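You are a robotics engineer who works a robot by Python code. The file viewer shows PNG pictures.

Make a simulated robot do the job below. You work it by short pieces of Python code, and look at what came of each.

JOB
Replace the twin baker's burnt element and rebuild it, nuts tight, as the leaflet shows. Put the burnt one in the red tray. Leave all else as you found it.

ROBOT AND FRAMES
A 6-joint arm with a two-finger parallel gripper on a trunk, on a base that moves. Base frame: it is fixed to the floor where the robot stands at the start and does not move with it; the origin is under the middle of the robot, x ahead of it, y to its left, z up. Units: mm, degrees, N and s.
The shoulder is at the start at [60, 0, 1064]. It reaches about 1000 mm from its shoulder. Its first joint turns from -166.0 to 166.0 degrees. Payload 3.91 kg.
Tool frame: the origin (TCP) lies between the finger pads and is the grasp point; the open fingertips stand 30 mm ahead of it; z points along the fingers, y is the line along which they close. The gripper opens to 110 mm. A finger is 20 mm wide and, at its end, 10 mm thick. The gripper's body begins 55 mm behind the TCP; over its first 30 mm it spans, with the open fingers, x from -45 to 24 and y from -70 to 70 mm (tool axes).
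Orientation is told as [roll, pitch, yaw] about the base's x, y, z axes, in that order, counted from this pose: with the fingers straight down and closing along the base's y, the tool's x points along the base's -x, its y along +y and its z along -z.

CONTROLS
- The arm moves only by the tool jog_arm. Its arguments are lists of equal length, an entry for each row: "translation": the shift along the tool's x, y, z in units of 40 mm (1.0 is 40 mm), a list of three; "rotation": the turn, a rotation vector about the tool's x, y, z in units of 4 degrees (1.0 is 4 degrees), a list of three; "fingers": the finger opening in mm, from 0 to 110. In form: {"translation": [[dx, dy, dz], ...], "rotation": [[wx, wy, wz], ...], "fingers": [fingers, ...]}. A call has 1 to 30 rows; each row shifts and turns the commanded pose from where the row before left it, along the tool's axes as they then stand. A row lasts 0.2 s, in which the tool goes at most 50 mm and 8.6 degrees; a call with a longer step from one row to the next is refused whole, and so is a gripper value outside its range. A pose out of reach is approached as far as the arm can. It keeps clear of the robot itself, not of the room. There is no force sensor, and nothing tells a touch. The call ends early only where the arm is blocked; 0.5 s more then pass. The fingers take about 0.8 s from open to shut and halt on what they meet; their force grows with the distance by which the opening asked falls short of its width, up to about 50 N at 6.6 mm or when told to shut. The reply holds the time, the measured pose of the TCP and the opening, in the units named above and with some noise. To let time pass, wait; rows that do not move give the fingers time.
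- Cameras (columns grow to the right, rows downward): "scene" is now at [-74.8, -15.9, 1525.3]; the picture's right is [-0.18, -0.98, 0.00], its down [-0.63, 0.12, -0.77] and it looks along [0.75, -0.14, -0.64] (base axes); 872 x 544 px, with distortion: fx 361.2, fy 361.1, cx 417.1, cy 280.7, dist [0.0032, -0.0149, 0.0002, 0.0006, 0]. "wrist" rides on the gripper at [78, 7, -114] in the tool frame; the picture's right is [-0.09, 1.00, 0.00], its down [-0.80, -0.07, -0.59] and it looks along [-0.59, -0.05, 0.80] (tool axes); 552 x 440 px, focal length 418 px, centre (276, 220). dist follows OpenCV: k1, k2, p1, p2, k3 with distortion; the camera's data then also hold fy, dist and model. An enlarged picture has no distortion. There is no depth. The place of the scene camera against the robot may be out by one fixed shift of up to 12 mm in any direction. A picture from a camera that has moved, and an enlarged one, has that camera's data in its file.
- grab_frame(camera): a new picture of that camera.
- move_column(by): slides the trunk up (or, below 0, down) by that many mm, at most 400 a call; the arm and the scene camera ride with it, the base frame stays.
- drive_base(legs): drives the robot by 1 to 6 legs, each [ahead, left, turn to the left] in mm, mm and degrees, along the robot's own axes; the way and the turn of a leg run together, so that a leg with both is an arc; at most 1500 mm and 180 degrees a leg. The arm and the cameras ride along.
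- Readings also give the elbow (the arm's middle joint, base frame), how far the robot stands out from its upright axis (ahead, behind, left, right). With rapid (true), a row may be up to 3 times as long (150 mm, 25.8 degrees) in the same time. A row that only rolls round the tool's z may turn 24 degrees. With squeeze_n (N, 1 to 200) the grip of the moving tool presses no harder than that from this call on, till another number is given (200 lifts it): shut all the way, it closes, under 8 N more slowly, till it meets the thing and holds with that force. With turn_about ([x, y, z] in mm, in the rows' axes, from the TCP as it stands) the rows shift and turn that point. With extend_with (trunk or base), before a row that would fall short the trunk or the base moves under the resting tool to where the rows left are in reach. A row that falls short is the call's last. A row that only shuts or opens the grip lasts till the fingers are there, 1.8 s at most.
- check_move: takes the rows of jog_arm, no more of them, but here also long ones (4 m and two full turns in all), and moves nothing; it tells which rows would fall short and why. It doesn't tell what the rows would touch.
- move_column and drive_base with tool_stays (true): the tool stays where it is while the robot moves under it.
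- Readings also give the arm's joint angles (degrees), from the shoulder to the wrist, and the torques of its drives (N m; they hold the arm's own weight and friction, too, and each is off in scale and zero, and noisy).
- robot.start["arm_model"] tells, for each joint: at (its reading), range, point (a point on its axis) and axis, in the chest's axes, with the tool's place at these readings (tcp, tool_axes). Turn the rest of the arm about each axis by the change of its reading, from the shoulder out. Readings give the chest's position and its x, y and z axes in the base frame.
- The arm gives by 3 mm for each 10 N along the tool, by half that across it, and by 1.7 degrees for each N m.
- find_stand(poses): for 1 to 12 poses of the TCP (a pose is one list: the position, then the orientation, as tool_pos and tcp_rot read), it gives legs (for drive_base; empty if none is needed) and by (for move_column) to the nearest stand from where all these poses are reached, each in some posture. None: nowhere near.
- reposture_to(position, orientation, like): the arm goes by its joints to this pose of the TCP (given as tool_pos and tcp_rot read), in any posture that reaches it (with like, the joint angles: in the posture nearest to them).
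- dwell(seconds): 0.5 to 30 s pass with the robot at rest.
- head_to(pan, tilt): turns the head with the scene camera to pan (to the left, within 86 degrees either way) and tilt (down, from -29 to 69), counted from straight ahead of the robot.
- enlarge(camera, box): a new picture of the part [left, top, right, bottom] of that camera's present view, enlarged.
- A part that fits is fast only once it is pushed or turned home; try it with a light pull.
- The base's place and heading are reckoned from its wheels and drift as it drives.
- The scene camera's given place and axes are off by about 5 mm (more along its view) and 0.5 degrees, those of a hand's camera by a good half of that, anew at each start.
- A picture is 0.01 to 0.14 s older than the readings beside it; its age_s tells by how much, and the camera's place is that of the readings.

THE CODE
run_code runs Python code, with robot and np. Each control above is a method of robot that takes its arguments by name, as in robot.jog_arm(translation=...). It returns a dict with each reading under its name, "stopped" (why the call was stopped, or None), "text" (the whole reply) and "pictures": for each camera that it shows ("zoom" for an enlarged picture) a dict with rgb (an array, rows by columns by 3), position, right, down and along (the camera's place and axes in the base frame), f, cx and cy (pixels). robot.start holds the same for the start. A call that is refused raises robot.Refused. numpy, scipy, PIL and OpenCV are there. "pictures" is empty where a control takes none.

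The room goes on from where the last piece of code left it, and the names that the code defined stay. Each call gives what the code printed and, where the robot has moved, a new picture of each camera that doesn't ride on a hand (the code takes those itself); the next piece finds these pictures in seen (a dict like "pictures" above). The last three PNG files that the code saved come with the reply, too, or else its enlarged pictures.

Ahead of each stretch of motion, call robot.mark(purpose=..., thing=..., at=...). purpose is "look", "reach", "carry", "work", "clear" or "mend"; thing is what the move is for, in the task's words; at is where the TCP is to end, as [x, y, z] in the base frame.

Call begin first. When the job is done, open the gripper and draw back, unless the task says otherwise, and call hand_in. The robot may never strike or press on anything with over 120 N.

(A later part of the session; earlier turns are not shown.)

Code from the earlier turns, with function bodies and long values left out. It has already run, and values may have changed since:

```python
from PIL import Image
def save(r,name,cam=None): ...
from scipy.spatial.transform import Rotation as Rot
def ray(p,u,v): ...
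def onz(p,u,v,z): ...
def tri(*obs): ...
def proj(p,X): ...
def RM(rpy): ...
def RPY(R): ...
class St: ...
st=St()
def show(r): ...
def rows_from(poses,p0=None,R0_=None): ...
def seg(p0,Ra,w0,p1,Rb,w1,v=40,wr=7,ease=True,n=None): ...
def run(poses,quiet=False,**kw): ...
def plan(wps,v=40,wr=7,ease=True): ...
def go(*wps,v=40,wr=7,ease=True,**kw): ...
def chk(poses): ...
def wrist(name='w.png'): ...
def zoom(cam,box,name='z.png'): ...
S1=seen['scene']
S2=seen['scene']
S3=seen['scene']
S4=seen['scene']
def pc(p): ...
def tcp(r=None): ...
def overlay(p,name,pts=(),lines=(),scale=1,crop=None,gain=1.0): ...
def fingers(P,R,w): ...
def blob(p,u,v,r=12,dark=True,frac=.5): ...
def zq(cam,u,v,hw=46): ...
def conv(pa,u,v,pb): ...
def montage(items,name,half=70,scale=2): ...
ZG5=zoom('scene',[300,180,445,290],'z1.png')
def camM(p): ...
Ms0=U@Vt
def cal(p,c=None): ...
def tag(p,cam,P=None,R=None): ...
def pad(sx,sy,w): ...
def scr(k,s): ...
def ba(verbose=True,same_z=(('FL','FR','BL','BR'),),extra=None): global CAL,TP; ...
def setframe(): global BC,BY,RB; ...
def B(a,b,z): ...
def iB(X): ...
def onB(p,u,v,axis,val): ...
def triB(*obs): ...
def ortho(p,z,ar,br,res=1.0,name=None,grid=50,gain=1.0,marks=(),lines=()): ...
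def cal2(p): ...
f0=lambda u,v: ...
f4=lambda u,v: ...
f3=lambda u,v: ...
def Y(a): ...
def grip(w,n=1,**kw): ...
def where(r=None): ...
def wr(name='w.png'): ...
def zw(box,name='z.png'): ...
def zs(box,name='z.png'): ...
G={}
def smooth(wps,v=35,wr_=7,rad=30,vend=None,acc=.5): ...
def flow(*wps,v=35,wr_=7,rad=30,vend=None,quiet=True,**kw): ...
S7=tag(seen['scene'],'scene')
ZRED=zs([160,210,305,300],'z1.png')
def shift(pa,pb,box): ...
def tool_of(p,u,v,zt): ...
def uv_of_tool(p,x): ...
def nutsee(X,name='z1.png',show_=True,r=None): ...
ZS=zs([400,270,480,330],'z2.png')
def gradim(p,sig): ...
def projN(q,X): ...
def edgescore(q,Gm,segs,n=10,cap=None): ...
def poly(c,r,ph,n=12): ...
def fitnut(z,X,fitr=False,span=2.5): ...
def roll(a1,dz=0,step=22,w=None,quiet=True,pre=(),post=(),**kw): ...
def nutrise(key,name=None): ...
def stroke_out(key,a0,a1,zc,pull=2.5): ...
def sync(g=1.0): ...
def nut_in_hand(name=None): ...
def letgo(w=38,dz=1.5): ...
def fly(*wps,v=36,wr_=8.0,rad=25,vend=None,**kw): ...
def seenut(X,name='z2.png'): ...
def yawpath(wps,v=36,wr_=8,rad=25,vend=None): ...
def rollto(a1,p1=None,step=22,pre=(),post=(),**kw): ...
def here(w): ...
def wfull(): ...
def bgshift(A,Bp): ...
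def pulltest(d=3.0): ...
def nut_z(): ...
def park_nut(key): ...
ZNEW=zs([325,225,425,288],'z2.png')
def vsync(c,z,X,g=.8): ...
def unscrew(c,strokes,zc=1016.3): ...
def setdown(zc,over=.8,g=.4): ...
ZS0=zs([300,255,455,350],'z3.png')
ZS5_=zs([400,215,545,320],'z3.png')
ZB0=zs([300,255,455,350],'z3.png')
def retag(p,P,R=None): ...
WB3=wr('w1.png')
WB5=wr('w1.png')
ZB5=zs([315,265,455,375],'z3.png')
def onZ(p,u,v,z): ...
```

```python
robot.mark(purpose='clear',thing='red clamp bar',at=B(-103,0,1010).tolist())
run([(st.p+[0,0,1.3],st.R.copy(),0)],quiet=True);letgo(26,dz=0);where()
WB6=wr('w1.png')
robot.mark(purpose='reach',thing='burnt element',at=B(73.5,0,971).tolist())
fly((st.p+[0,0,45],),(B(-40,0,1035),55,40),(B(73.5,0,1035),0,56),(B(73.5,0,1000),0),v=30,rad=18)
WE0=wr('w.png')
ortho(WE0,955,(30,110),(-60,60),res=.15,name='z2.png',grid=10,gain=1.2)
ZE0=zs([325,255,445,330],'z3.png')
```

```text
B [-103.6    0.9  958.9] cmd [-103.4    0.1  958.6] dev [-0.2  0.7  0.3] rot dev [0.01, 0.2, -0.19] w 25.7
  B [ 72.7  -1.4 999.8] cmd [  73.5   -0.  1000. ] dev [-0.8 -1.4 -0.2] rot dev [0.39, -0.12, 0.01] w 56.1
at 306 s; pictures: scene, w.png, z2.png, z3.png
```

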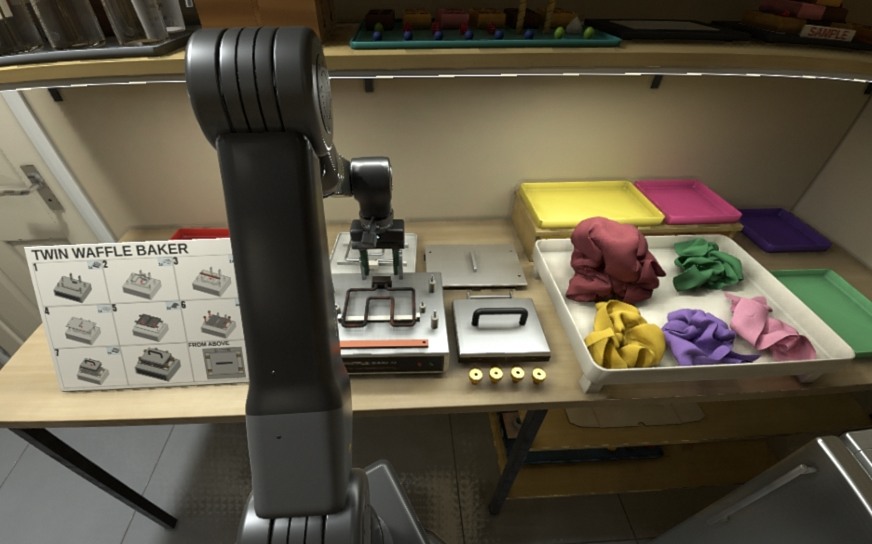

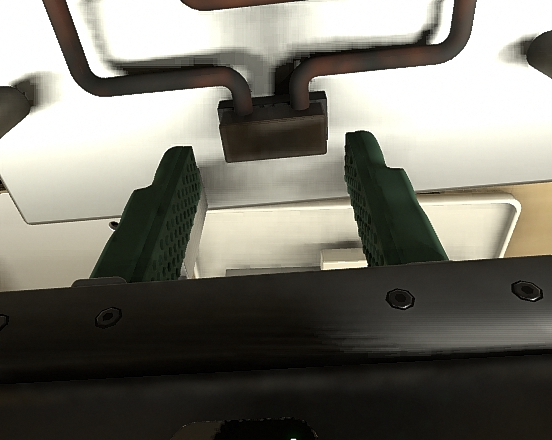

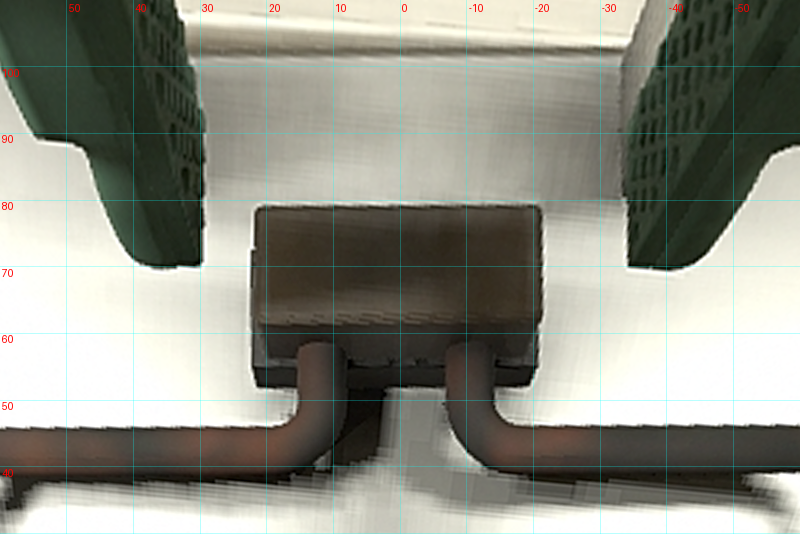

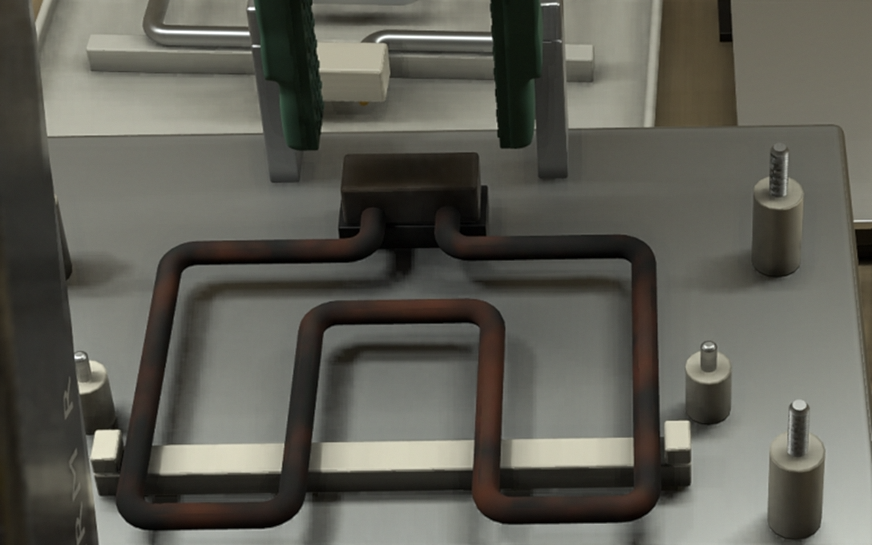

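```python
ZEa=zw([200,75,350,195],'z1.png');ZEb=zs([360,262,400,295],'z2.png')
def rect(c,da,db,yaw=0):
    Rz=Rot.from_euler('z',BY+yaw,degrees=True).as_matrix();P=np.array([c+Rz@np.array([sa*da/2,sb*db/2,0]) for sa,sb in((1,1),(1,-1),(-1,-1),(-1,1),(1,1))]);return np.stack([P[:-1],P[1:]],1)
print([onB(ZE0,u,v,'z',955) for u,v in ((344,154),(479,152),(481,187),(341,189))])
print([tool_of(WE0,u,v,46) for u,v in ((226,162),(326.5,153.5),(326,113.5),(220,123))])
```

```text
[array([ 81.2,  21.9, 955. ]), array([ 81.2, -22.1, 955. ]), array([ 64.1, -23.3, 955. ]), array([ 64.2,  21.5, 955. ])]
[array([ -7. , -20.1,  46. ]), array([-6.9, 23.1, 46. ]), array([11. , 23.3, 46. ]), array([ 10.9, -19.6,  46. ])]
at 306 s; pictures: z1.png, z2.png
```

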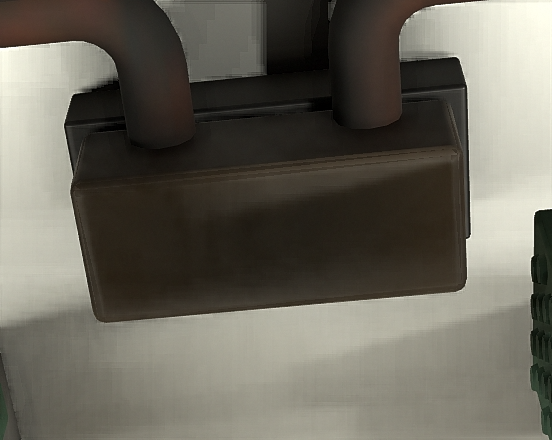

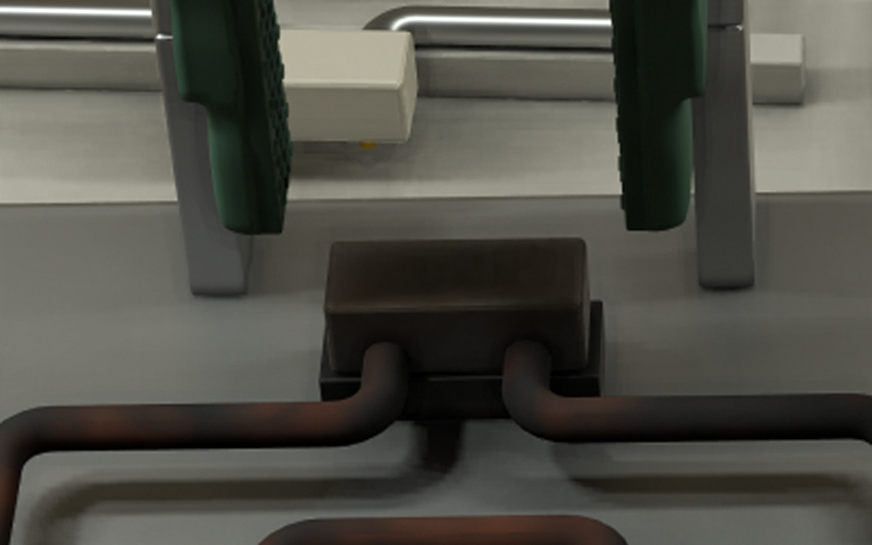

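```python
go((st.p+RB@np.array([-1.3,1.3,-14]),None,54,8),(st.p+RB@np.array([-1.3,1.3,-28.5]),None,54,6),ease=False,quiet=True);where()
BOX=[185,85,365,228]
ZE1=zw(BOX,'z0.png')
run([here(0)],quiet=True);where();show(st.last)
ZE2=zw(BOX,'z1.png');WE2=wr('w.png');ZE2s=zs([350,255,410,300],'z2.png');G['el']=(st.p.copy(),tcp(),ZE2)
print([tool_of(ZE2,u,v,16) for u,v in ((130,300),)])
```

```text
B [ 74.2  -0.2 971.4] cmd [ 72.2   1.3 971.5] dev [ 2.  -1.5 -0.1] rot dev [0.31, 0.08, -0.09] w 53.6
  B [ 73.9  -0.1 970.9] cmd [ 72.2   1.3 971.5] dev [ 1.7 -1.4 -0.6] rot dev [0.21, 0.09, -0.09] w 43.2
t 308.5 pos [695.1, -132.7, 970.9] rot [0.2, 0.1, -3.7] w 43.2 stop None 
  q [25.5, 42.1, 0.0, 81.1, 0.3, 56.7, 3.0] 
  tq [0.27, -22.54, -0.47, -5.66, -0.57, 0.12, -0.11]
[array([  0.6, -15.5,  16. ])]
at 309 s; pictures: scene, z1.png, w.png, z2.png
```

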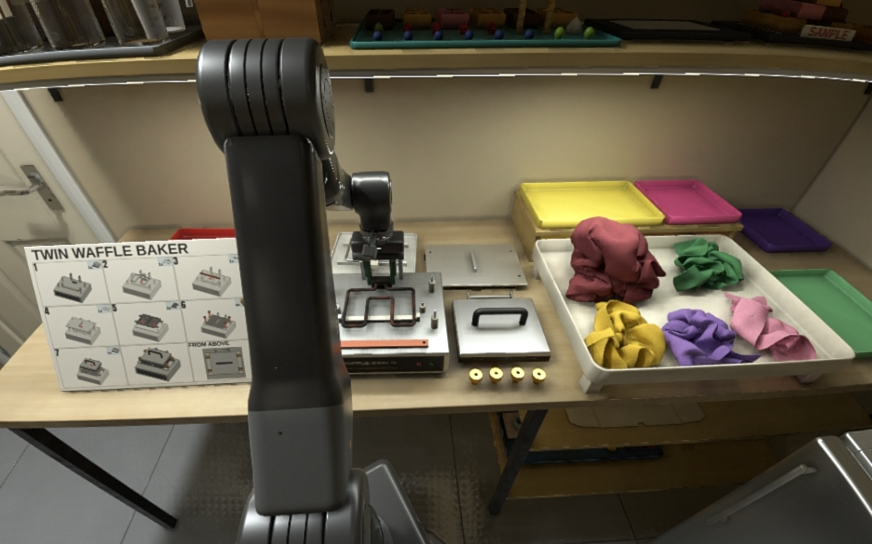

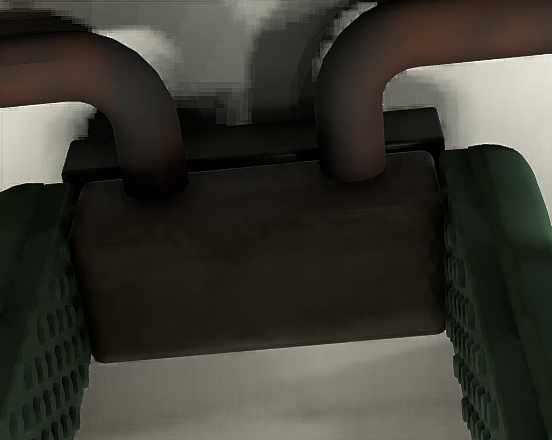

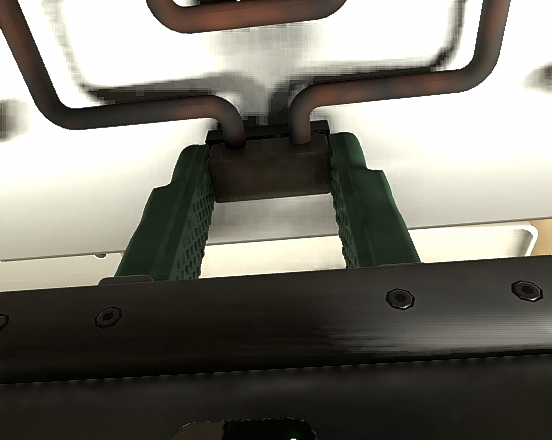

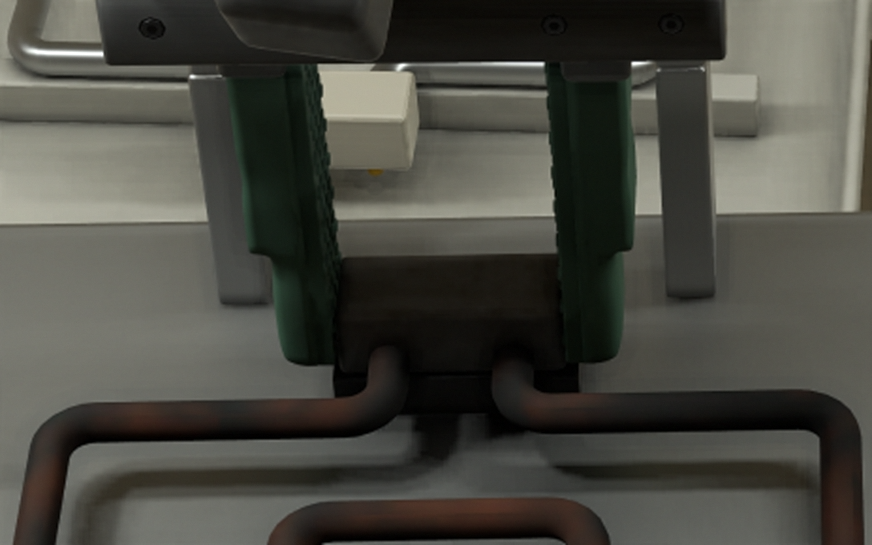

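```python
robot.mark(purpose='work',thing='burnt element',at=(st.p+[0,0,24]).tolist())
tq0=np.array(st.last['joint torques'])
go((st.p+[0,0,7],None,None,1.8),ease=False,quiet=True);where();print(np.array(st.last['joint torques'])-tq0)
ZE3=zw(BOX,'z1.png');WE3=wr('w.png');ZE3s=zs([350,255,410,300],'z2.png')
```

```text
B [ 72.3   0.8 978.1] cmd [ 72.2   1.3 978.5] dev [ 0.1 -0.5 -0.4] rot dev [0.29, -0.12, -0.09] w 43.2
[-0.6 -0.2  0.1 -0.9 -0.2  0.1  0.1]
at 310 s; pictures: scene, z1.png, w.png, z2.png
```

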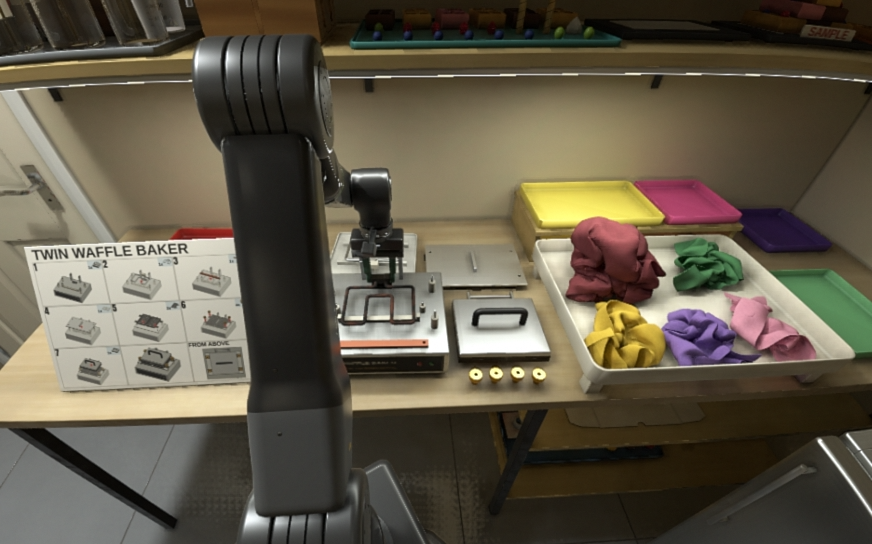

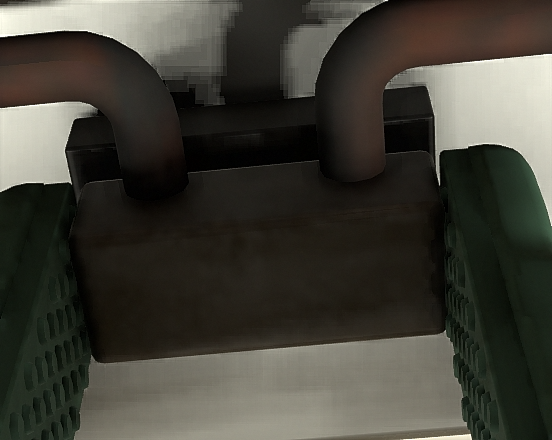

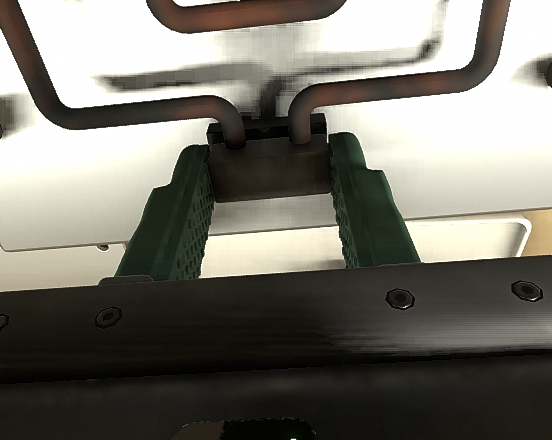

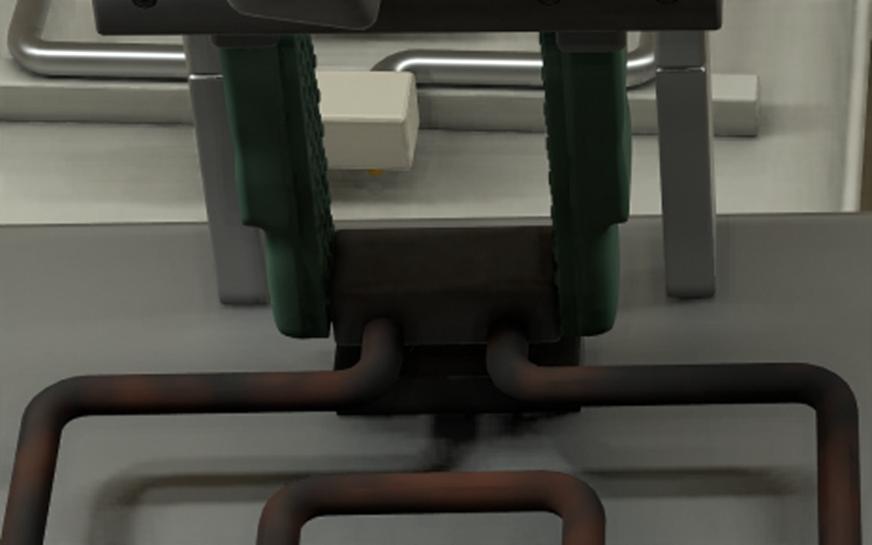

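```python
robot.mark(purpose='carry',thing='burnt element',at=[880,385,897])
go((st.p+[0,0,38],None,None,9),quiet=True);where()
ZE4=zw([200,55,340,167],'z0.png');WE4=wr('w.png');ZE4s=zs([350,255,410,300],'z2.png')
overlay(cal(ZE4),'z1.png',gain=2.2,scale=1.5);overlay(cal(ZE4s),'z2.png',gain=2.2)
```

```text
B [  72.4    1.2 1017.3] cmd [  72.2    1.3 1016.5] dev [ 0.2 -0.1  0.8] rot dev [0.29, -0.12, -0.09] w 43.2
at 312 s; pictures: scene, w.png, z1.png, z2.png
```

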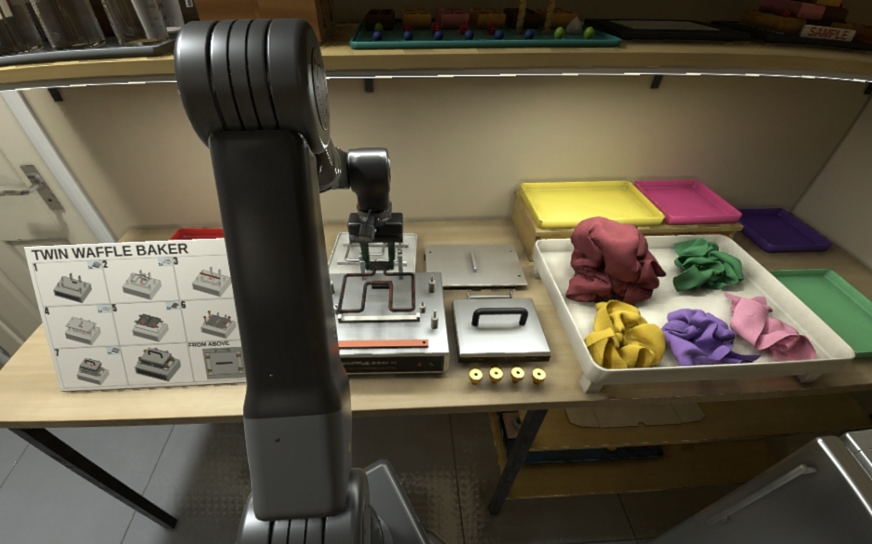

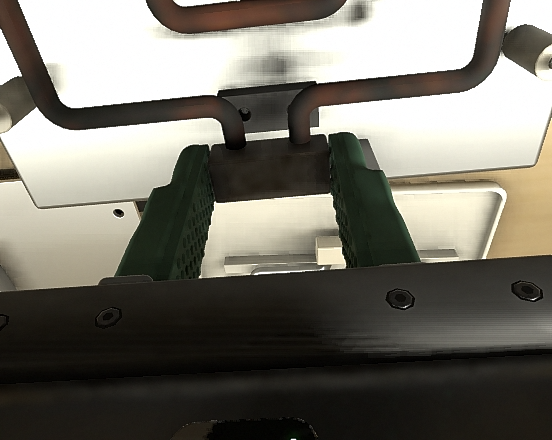

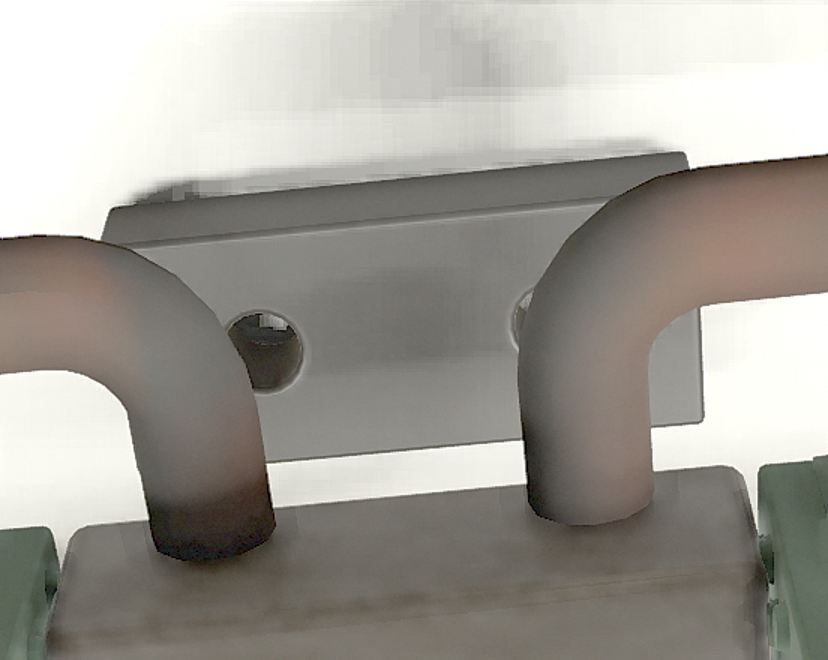

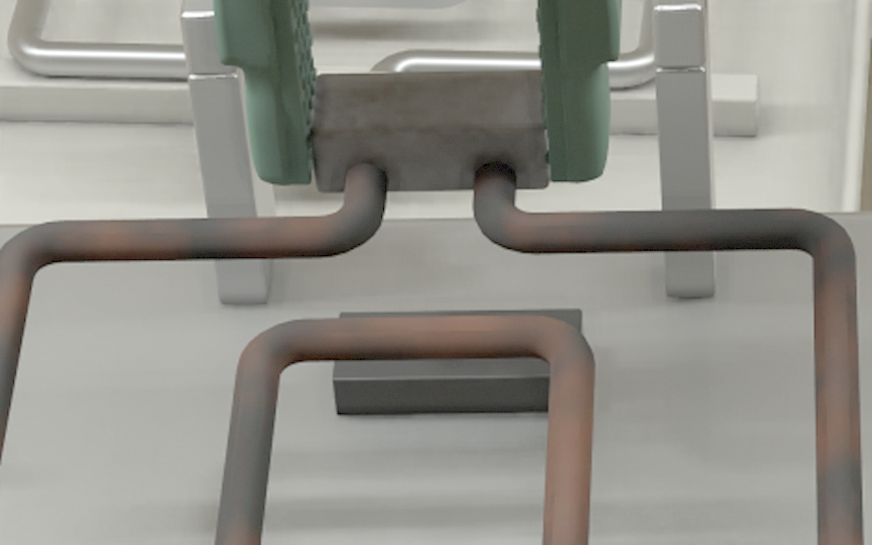

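```python
P,a=yawpath([(np.r_[st.p[:2],1062],15),((760,-105,1062),110),((800,-75,1040),175)],v=30,wr_=8,rad=20)
print(len(P),chk(P[:30]))
fly((np.r_[st.p[:2],1062],15),((760,-105,1062),110),((800,-75,1040),175),v=30,rad=20)
print(st.last['text'])
WE5=wr('w.png')
ZSO=zs([345,258,415,302],'z2.png')
ZALL=zs([300,225,455,380],'z3.png')
```

```text
26 every row is in reach
  B [ 173.8   63.8 1040.7] cmd [ 174.9   64.1 1040. ] dev [-1.2 -0.3  0.7] rot dev [-0.11, -0.08, -0.09] w 43.2
clock: 317.2
tool_pos: [798.8, -75.2, 1040.7]
tcp_rot: [0.1, 0.1, 171.3]
width: 43.2
joint angles: [20.1, 48.7, 0.0, 55.8, -0.2, 75.3, -166.4]
joint torques: [-0.39, -27.34, -0.55, -8.15, -0.99, -0.04, 0.01]
elbow: [456.3, -40.0, 1382.1]
joints allow a turn about the tool's z of: [340.0, 0.0]
trunk travel left (down, up): [-479.0, 61.0]
robot x, y, heading: [113.2, -91.3, 25.2]
stands out: [715.0, 280.0, 280.0, 351.0]
chest position: [114.8, -89.5, 1064.1]
chest axes: [[0.9069, 0.4213, -0.0017], [-0.4213, 0.9069, 0.0009], [0.0019, -0.0001, 1.0]]
head pan, tilt: [-30.1, 42.0]
at 317 s; pictures: scene, w.png, z2.png, z3.png
```

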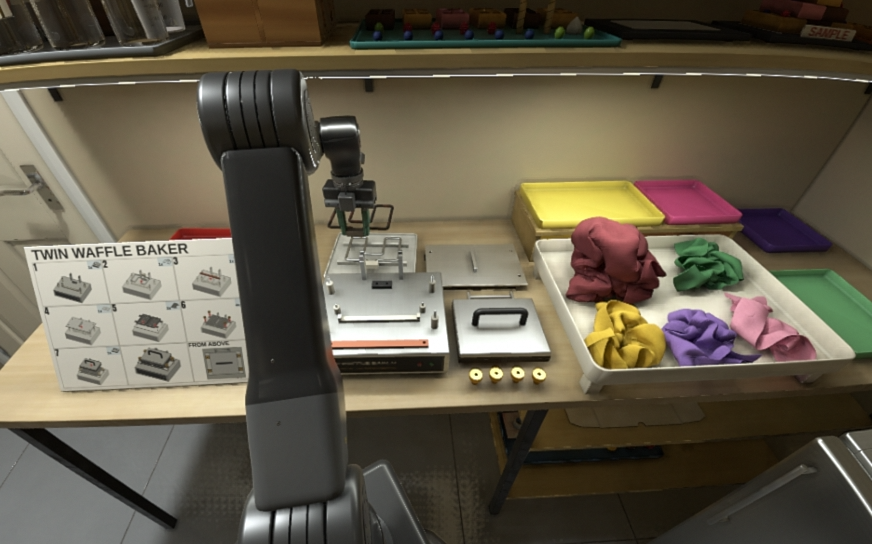

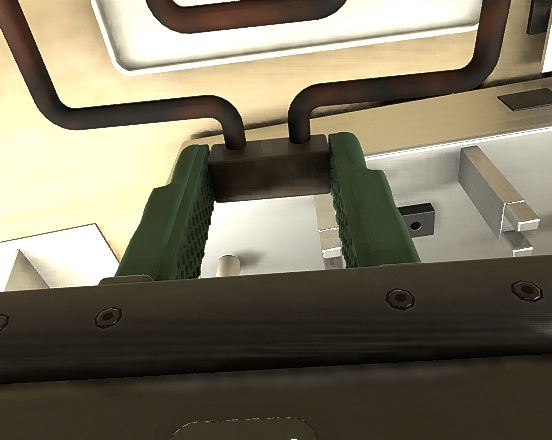

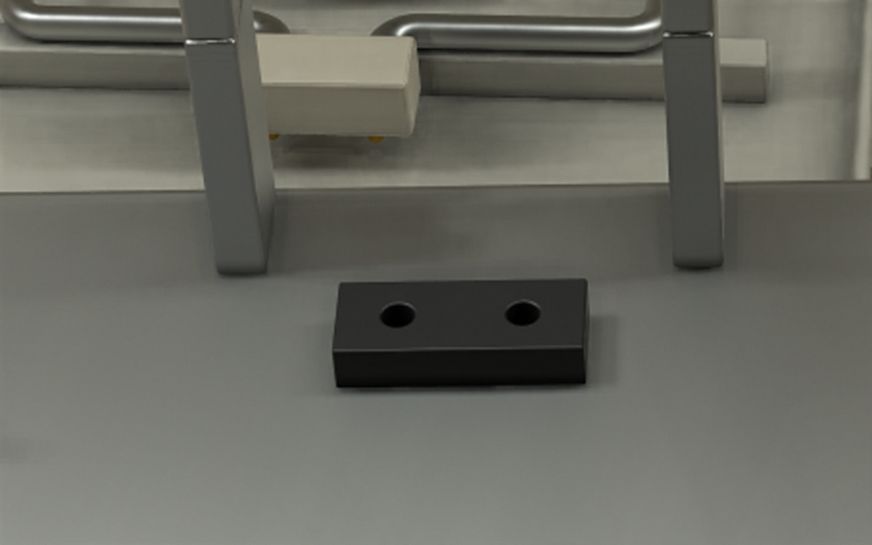

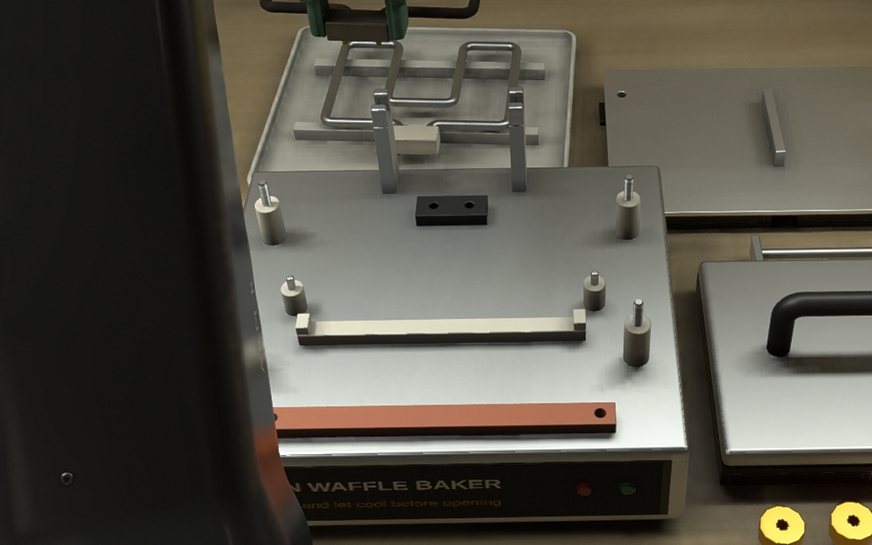

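```python
for n,p in (('S4',S4),('ZG5',ZG5),('ZS',ZS),('ZRED',ZRED),('ZS0',ZS0),('ZS5_',ZS5_),('ZB0',ZB0),('ZB5',ZB5),('ZE0',ZE0),('ZALL',ZALL)):
    print(n,p['position'],np.round(np.degrees(Rot.from_matrix(Ms0.T@camM(p)).as_rotvec()),3).tolist())
def cal_own(p):
    q=cal2(p);return q
def onBq(q,u,v,axis,val):
    o,d=ray(q,u,v);o=iB(o);d=RB.T@d;k='abz'.index(axis);return o+d*(val-o[k])/d[k]
for f in (cal,cal2):
    print([onBq(f(ZALL),u,v,'z',978) for u,v in ((262.5,183),(628.5,178),(639,302))],[onBq(f(ZSO),u,v,'z',938.5) for u,v in ((398,315),(523,313))])
    print([onBq(f(ZS0),u,v,'z',978) for u,v in ((158.5,128),(744,119.5),(759.5,319))])
    print([onBq(f(ZS5_),u,v,'z',978) for u,v in ((226,314),(240,498))])
print('leaflet stand in wrist',onZ(WE5,96,224,851))
```

```text
S4 [  54.7 -168.4 1522.1] [-0.0, 0.0, 0.0]
ZG5 [  55.3 -168.6 1522.1] [-0.018, -0.004, -0.003]
ZS [  55.2 -169.  1522.1] [-0.019, -0.016, 0.009]
ZRED [  56.6 -170.5 1522. ] [-0.079, -0.052, 0.05]
ZS0 [  55.5 -168.4 1522.2] [-0.028, -0.004, -0.01]
ZS5_ [  56.6 -169.5 1522.3] [-0.069, -0.031, 0.018]
ZB0 [  55.4 -168.4 1522.2] [-0.026, -0.004, -0.01]
ZB5 [  54.5 -168.2 1522.3] [0.008, -0.003, -0.011]
ZE0 [  56.  -168.4 1522.2] [-0.047, -0.002, -0.009]
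ZALL [  56.8 -168.1 1522.2] [-0.074, 0.011, -0.019]
[array([ 54.5, 117.7, 978. ]), array([  53.7, -118.2,  978. ]), array([ -55.6, -119. ,  978. ])] [array([ 73.6,  11.9, 938.5]), array([ 73.6, -12.2, 938.5])]
[array([ 55.3, 117.8, 978. ]), array([  54.8, -118.2,  978. ]), array([ -55.3, -118.5,  978. ])]
[array([  54. , -117.4,  978. ]), array([ -55.8, -117.7,  978. ])]
[array([ 54.6, 117.8, 978. ]), array([  53.9, -117.7,  978. ]), array([ -55.1, -118.5,  978. ])] [array([ 73.7,  12.1, 938.5]), array([ 73.8, -11.9, 938.5])]
[array([ 55.2, 117.9, 978. ]), array([  54.7, -118. ,  978. ]), array([ -55.2, -118.3,  978. ])]
[array([  54.4, -117.8,  978. ]), array([ -55.2, -118.1,  978. ])]
leaflet stand in wrist [691.6 117.1 851. ]
at 317 s; pictures: none, as the robot has not moved
```

```python
_calw=cal
def cal(p,c=None):
    if p.get('cam')=='wrist': return _calw(p,c)
    return cal2(p)
ims=[]
for p,c in ((S1,(420,455,500,535)),(S3,(220,464,300,544)),(S2,(480,330,560,410)),(S4,(345,440,425,520))):
    ims.append(np.array(Image.fromarray(np.clip(255*(p['rgb']/255.)**.6,0,255).astype(np.uint8)).crop(c).resize((240,240),Image.BICUBIC)))
Image.fromarray(np.hstack(ims)).save('z1.png')
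print(tri((cal2(S1),460,479),(cal2(S3),257,522)))
for z in (700,750,780,810): print(z,[ (lambda o,d:o+d*(z-o[2])/d[2])(*ray(cal2(p),u,v)) for p,u,v in ((S1,460,479),(S3,257,522),(S2,520,357),(S4,386,460))])
AM=robot.start['arm_model']
def fk(q,chest,axes):
    T=np.eye(4);pts=[]
    for i in range(7):
        ax=np.array(AM['axis'][i]);pt=np.array(AM['point'][i]);pts.append((T@np.r_[pt,1])[:3])
        if np.linalg.norm(ax)>0:
            Rr=Rot.from_rotvec(ax/np.linalg.norm(ax)*np.radians(q[i]-AM['at'][i])).as_matrix();M=np.eye(4);M[:3,:3]=Rr;M[:3,3]=pt-Rr@pt;T=T@M
    pts.append((T@np.r_[AM['tcp'],1])[:3])
    return np.array(chest)+np.array(pts)@np.array(axes)
print(fk(st.last['joint angles'],st.last['chest position'],st.last['chest axes']))
print(onZ(tag(seen['scene'],'scene'),150,412,850.4),onZ(S7,100,421,850.4),onZ(S7,250,415,850.4))
```

```text
(array([ 145.1, -121.8,  921.6]), [1.3, 1.3])
700 [array([ 223.8, -158.7,  700. ]), array([ 247.5, -135.7,  700. ]), array([241.9, 136.2, 700. ]), array([ 383.7, -121.9,  700. ])]
750 [array([ 205.8, -150.2,  750. ]), array([ 224.7, -132.8,  750. ]), array([219.3, 131.3, 750. ]), array([ 363.7, -124.8,  750. ])]
780 [array([ 195. , -145.1,  780. ]), array([ 210.9, -131. ,  780. ]), array([205.7, 128.4, 780. ]), array([ 351.7, -126.5,  780. ])]
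810 [array([ 184.2, -140. ,  810. ]), array([ 197.2, -129.2,  810. ]), array([192.2, 125.4, 810. ]), array([ 339.6, -128.2,  810. ])]
[[ 169.3  -65.1  884.1]
 [ 169.6  -65.4 1064.1]
 [ 266.5  -57.3 1149. ]
 [ 459.5  -41.4 1384.7]
 [ 557.9  -32.9 1307.3]
 [ 799.5  -77.9 1245.6]
 [ 799.6  -78.  1175.6]
 [ 799.8  -78.2 1040.6]]
[453.1 335.5 850.4] [440.8 426.3 850.4] [431.3 133.2 850.4]
at 317 s; pictures: z1.png
```

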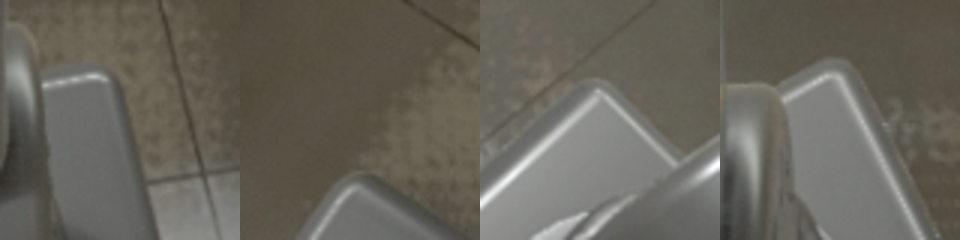

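```python
def leg(dx,dy,dh=0):
    h=np.radians(st.last['robot x, y, heading'][2]+dh/2);k=1/np.sinc(np.radians(dh)/2/np.pi)
    return [float(k*(dx*np.cos(h)+dy*np.sin(h))),float(k*(-dx*np.sin(h)+dy*np.cos(h))),float(dh)]
def drive(dx,dy,dh=0):
    b0=np.array(st.last['robot x, y, heading']);r=robot.drive_base(legs=[leg(dx,dy,dh)]);b1=np.array(r['robot x, y, heading'])
    Rz=Rot.from_euler('z',b1[2]-b0[2],degrees=True).as_matrix()
    st.p=np.r_[b1[:2],0]+Rz@(st.p-np.r_[b0[:2],0]);st.R=Rz@st.R;st.a+=b1[2]-b0[2];st.last=r;print(b0,b1,r['stopped']);where();return r
robot.mark(purpose='carry',thing='burnt element to the red tray',at=[880,380,897])
r=drive(72,400)
WR0=wr('w.png')
```

```text
[113.2 -91.3  25.2] [190.7 311.   24.5] None
  B [ 227.6  459.9 1040.9] cmd [ 227.7  462.1 1040. ] dev [-0.  -2.2  0.9] rot dev [-0.11, -0.08, -0.09] w 43.2
at 320 s; pictures: scene, w.png
```

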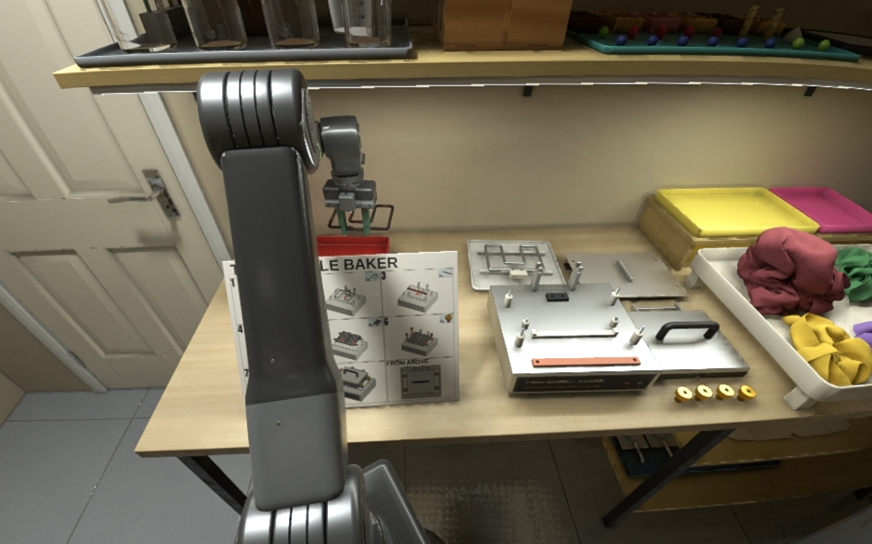

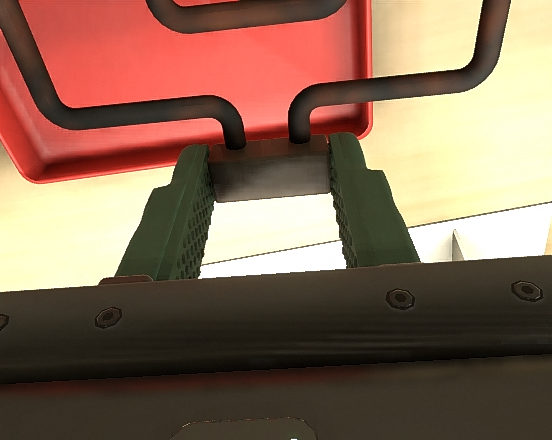

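```python
SR=tag(seen['scene'],'scene')
ZNEW2=zs([462,232,570,299],'z1.png');ZBK2=zs([485,275,665,388],'z2.png');ZRT=zs([305,195,415,264],'z3.png')
for z in (882,887,892): print(z,onZ(WR0,30,186,z),onZ(WR0,374,136,z),onZ(WR0,370,0,z),onZ(WR0,0,148,z))
print('floor',onZ(WR0,48,160,853),onZ(WR0,352,122,853))
print('stand edge',onZ(WR0,205,262,851),onZ(WR0,550,203,851))
```

```text
882 [836.6 518.9 882. ] [811.1 259.6 882. ] [898.1 251.8 882. ] [870.2 520.7 882. ]
887 [838.8 514.8 887. ] [813.7 260.3 887. ] [899.1 252.6 887. ] [871.8 516.6 887. ]
892 [840.9 510.7 892. ] [816.3 260.9 892. ] [900.1 253.4 892. ] [873.3 512.4 892. ]
floor [842.3 514.  853. ] [812.  270.8 853. ]
stand edge [703.4 431.  851. ] [691.4 113.1 851. ]
at 320 s; pictures: z1.png, z2.png, z3.png
```

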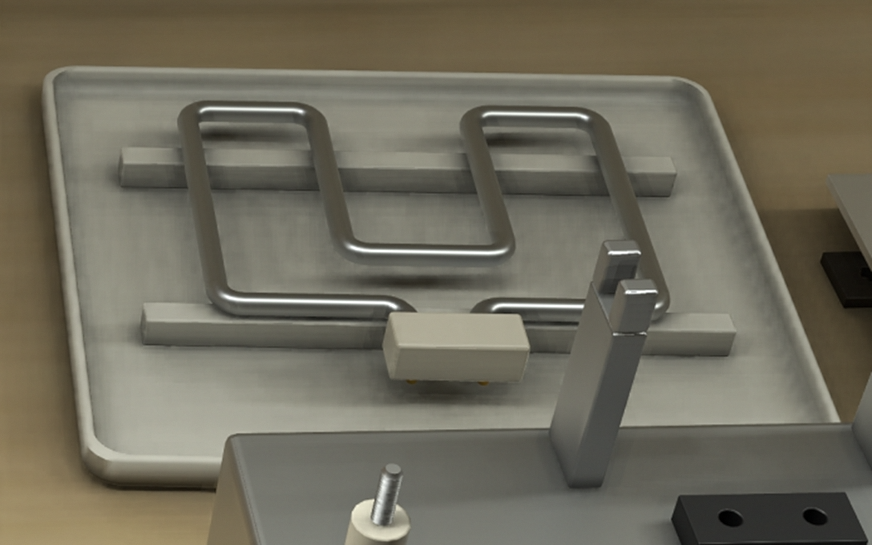

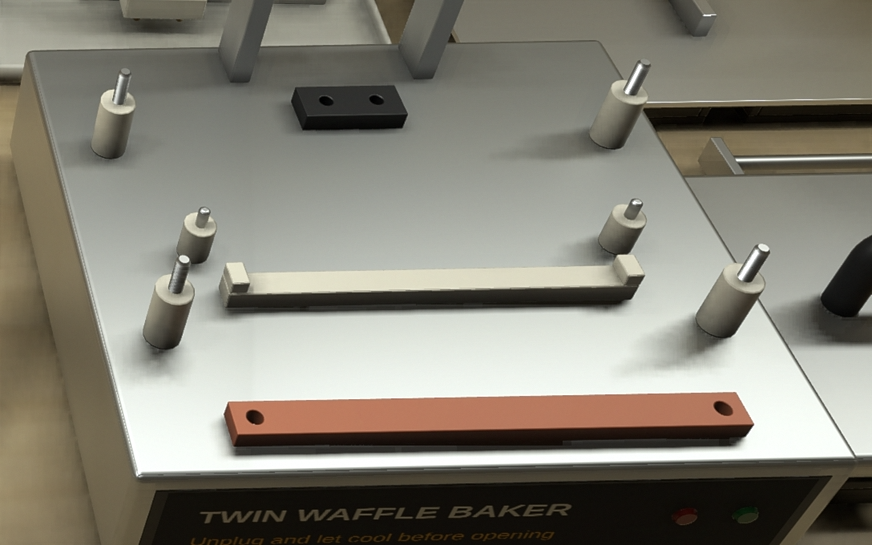

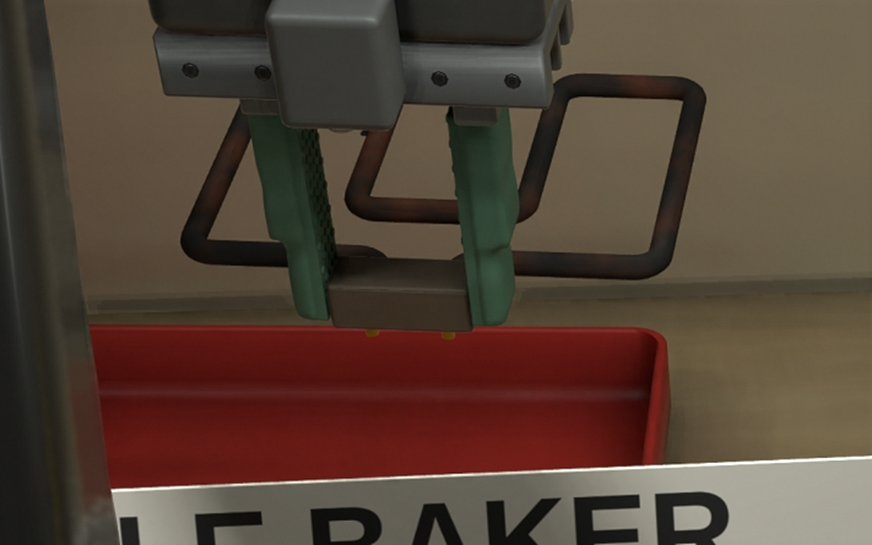

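```python
print('studs now',[onB(ZBK2,u,v,'z',978) for u,v in ((125,72),(644,64),(183,260),(762,248))])
Rt=Rot.from_rotvec(np.radians(3.3)*np.array([np.sin(np.radians(5.6)),np.cos(np.radians(5.6)),0])).as_matrix()@Y(178)
print('loop tip dz',(Rt@np.array([136,0,0])))
flow(((873,382,1000),Y(178)),((873,382,906),Rt),v=28,rad=22);st.a=178
show(st.last)
WR1=wr('w.png')
```

```text
studs now [array([ 52.8, 114.2, 978. ]), array([  50.1, -120.4,  978. ]), array([-57.1, 114.9, 978. ]), array([ -58.4, -120.4,  978. ])]
loop tip dz [135.1 -13.3  -7.8]
  B [218.7 523.3 906.8] cmd [219.  524.8 906. ] dev [-0.3 -1.5  0.8] rot dev [-0.43, -0.26, -0.27] w 43.2
t 322.1 pos [872.6, 380.5, 906.8] rot [0.4, -3.0, 174.1] w 43.2 stop None 
  q [14.5, 58.8, 0.0, 59.9, 0.6, 64.2, -164.5] 
  tq [-0.31, -28.65, -0.54, -7.34, -0.8, -0.11, -0.03]
at 322 s; pictures: scene, w.png
```

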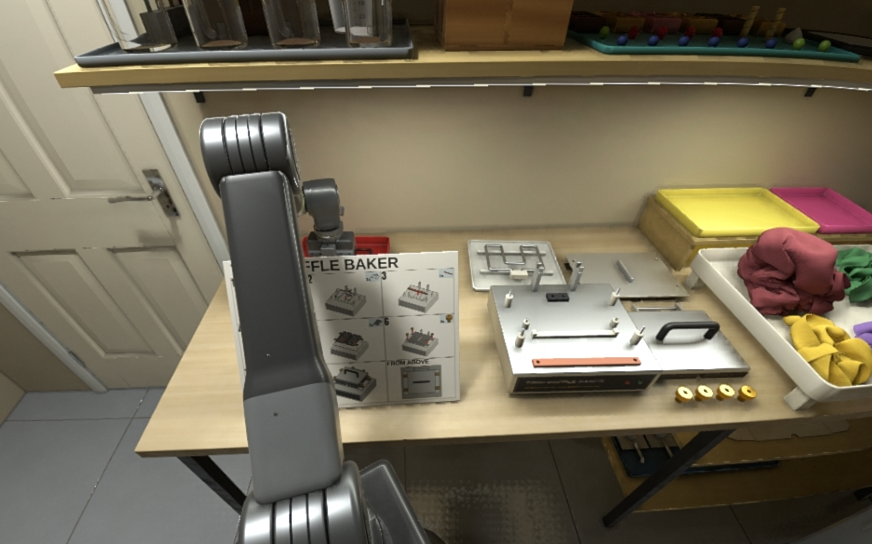

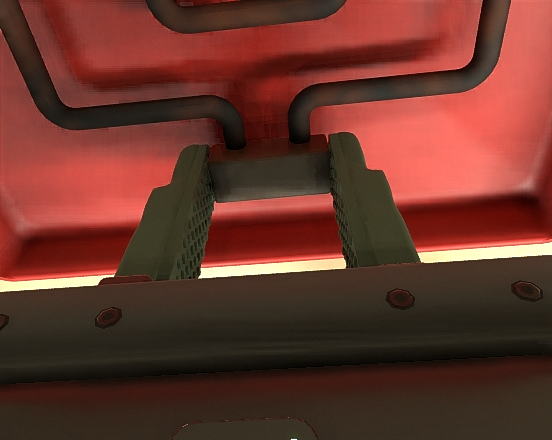

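```python
tq0=np.array(st.last['joint torques'])
go((np.r_[st.p[:2],892.5],None,None,4),ease=False,quiet=True);where();print(np.array(st.last['joint torques'])-tq0)
WR2=wr('w.png')
```

```text
B [219.1 524.  894.6] cmd [219.  524.8 892.5] dev [ 0.1 -0.8  2.1] rot dev [-0.23, -0.28, -0.28] w 43.2
[ 0.5  4.8  0.2  1.9  0.2 -0.3  0. ]
at 323 s; pictures: scene, w.png
```

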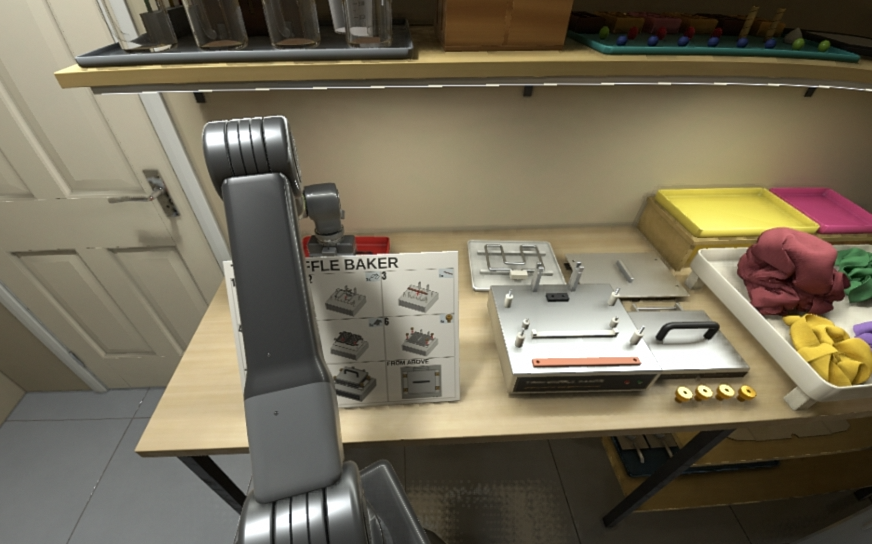

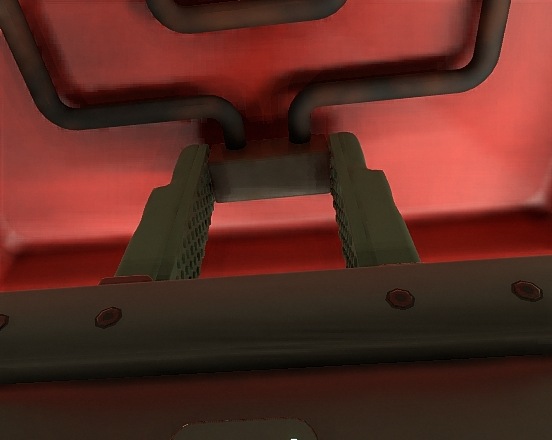

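```python
q2=cal2(ZNEW2);q2['position']=q2['position']+RB@np.array([3,3,0])
for a_,b_ in (((522,315),(416,38)),((529,350),(405,86))):
    x,e=tri((q2,*a_),(cal2(ZSO),*b_));print(iB(x),e)
print([onBq(q2,u,v,'z',890) for u,v in ((393,312),(522,315),(529,350),(398,344))])
robot.mark(purpose='clear',thing='burnt element',at=[916,300,1045])
letgo(56,dz=0);where()
WR3=wr('w0.png')
b0=np.array(st.last['robot x, y, heading']);b1=np.array([116,-160,30.5]);Rz=Rot.from_euler('z',b1[2]-b0[2],degrees=True).as_matrix()
tgt=B(214,38,1045);pre=np.r_[b0[:2],0]+Rz.T@(tgt-np.r_[b1[:2],0]);apre=176.5-(b1[2]-b0[2]);print(tgt,pre,apre)
flow((st.p+[0,0,45],),(st.p+[8,-10,110],Y(176)),(pre,Y(apre)),v=30,rad=25);st.a=apre
show(st.last)
WR4=wr('w.png')
```

```text
[222.6  22.  886.7] [0.2, 0.2]
[206.6  23.5 885.7] [0.0, 0.0]
[array([222.2,  65.5, 890. ]), array([219.2,  23.4, 890. ]), array([201.8,  25.6, 890. ]), array([206.2,  67.4, 890. ])]
  B [219.5 523.4 892.4] cmd [219.  524.8 892.5] dev [ 0.5 -1.4 -0.1] rot dev [-0.33, -0.27, -0.28] w 56.3
[ 837.3 -103.5 1045. ] [ 913.9  291.9 1045. ] 170.5
  B [ 266.5  435.2 1046.1] cmd [ 265.5  437.4 1045. ] dev [ 0.9 -2.2  1.1] rot dev [0.05, -0.22, 0.01] w 56.3
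t 326.3 pos [914.7, 289.6, 1046.1] rot [-0.1, 0.2, 166.9] w 56.3 stop None 
  q [22.8, 53.6, 0.0, 45.7, 0.1, 80.3, -165.5] 
  tq [-0.17, -26.96, -0.26, -7.6, -0.84, -0.03, -0.09]
at 326 s; pictures: scene, w0.png, w.png
```

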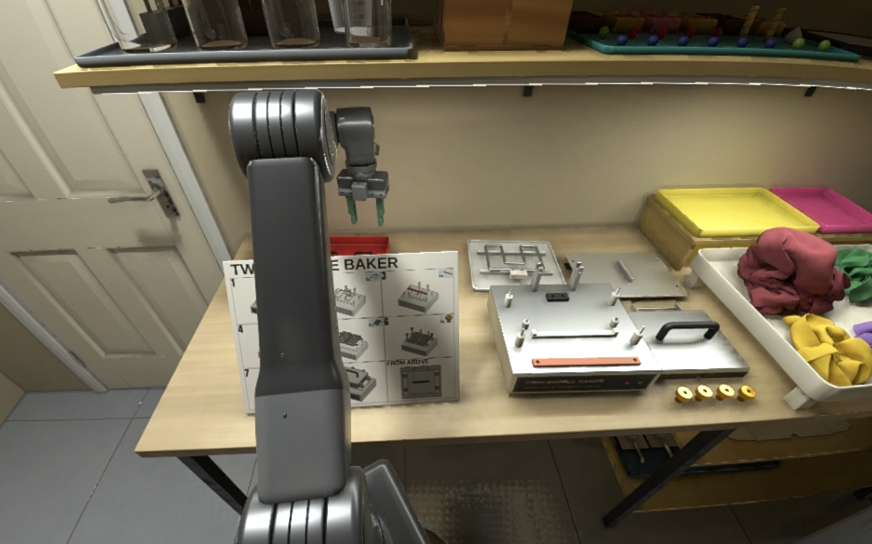

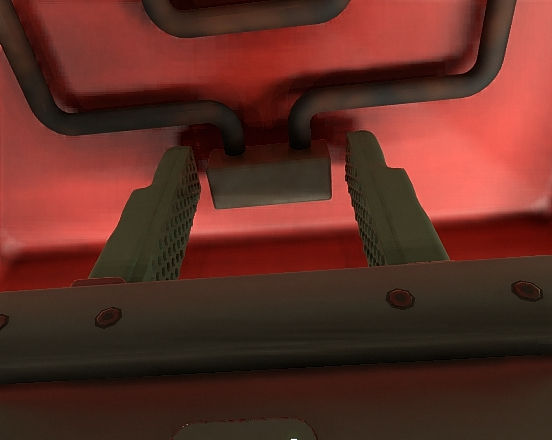

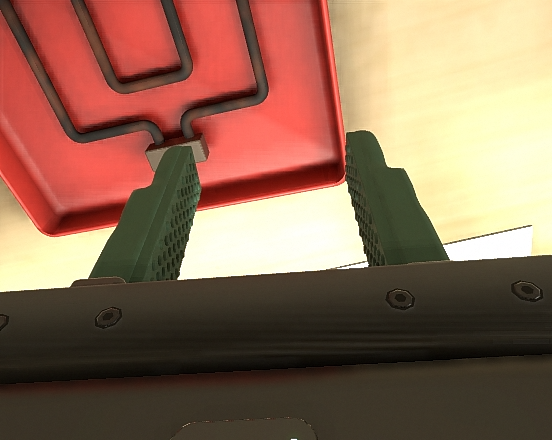

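```python
robot.mark(purpose='reach',thing='new element',at=B(216.5,44.5,902).tolist())
b0=np.array(st.last['robot x, y, heading'])
r=drive(116-b0[0],-160-b0[1],30.5-b0[2])
show(r)
WN0=wr('w.png')
ZALL2=zs([300,225,475,380],'z3.png')
```

```text
[190.6 311.1  24.5] [ 126.5 -165.4   29.9] None
  B [ 224.5   22.  1044.6] cmd [ 225.8   25.8 1045. ] dev [-1.4 -3.8 -0.4] rot dev [0.07, -0.21, 0.21] w 56.3
t 329.0 pos [846.8, -120.2, 1044.6] rot [-0.1, 0.2, 172.5] w 56.3 stop None 
  q [22.7, 53.6, 0.0, 45.9, 0.0, 80.1, -165.3] 
  tq [-0.95, -27.46, -0.41, -7.75, -0.81, -0.09, -0.02]
at 329 s; pictures: scene, w.png, z3.png
```

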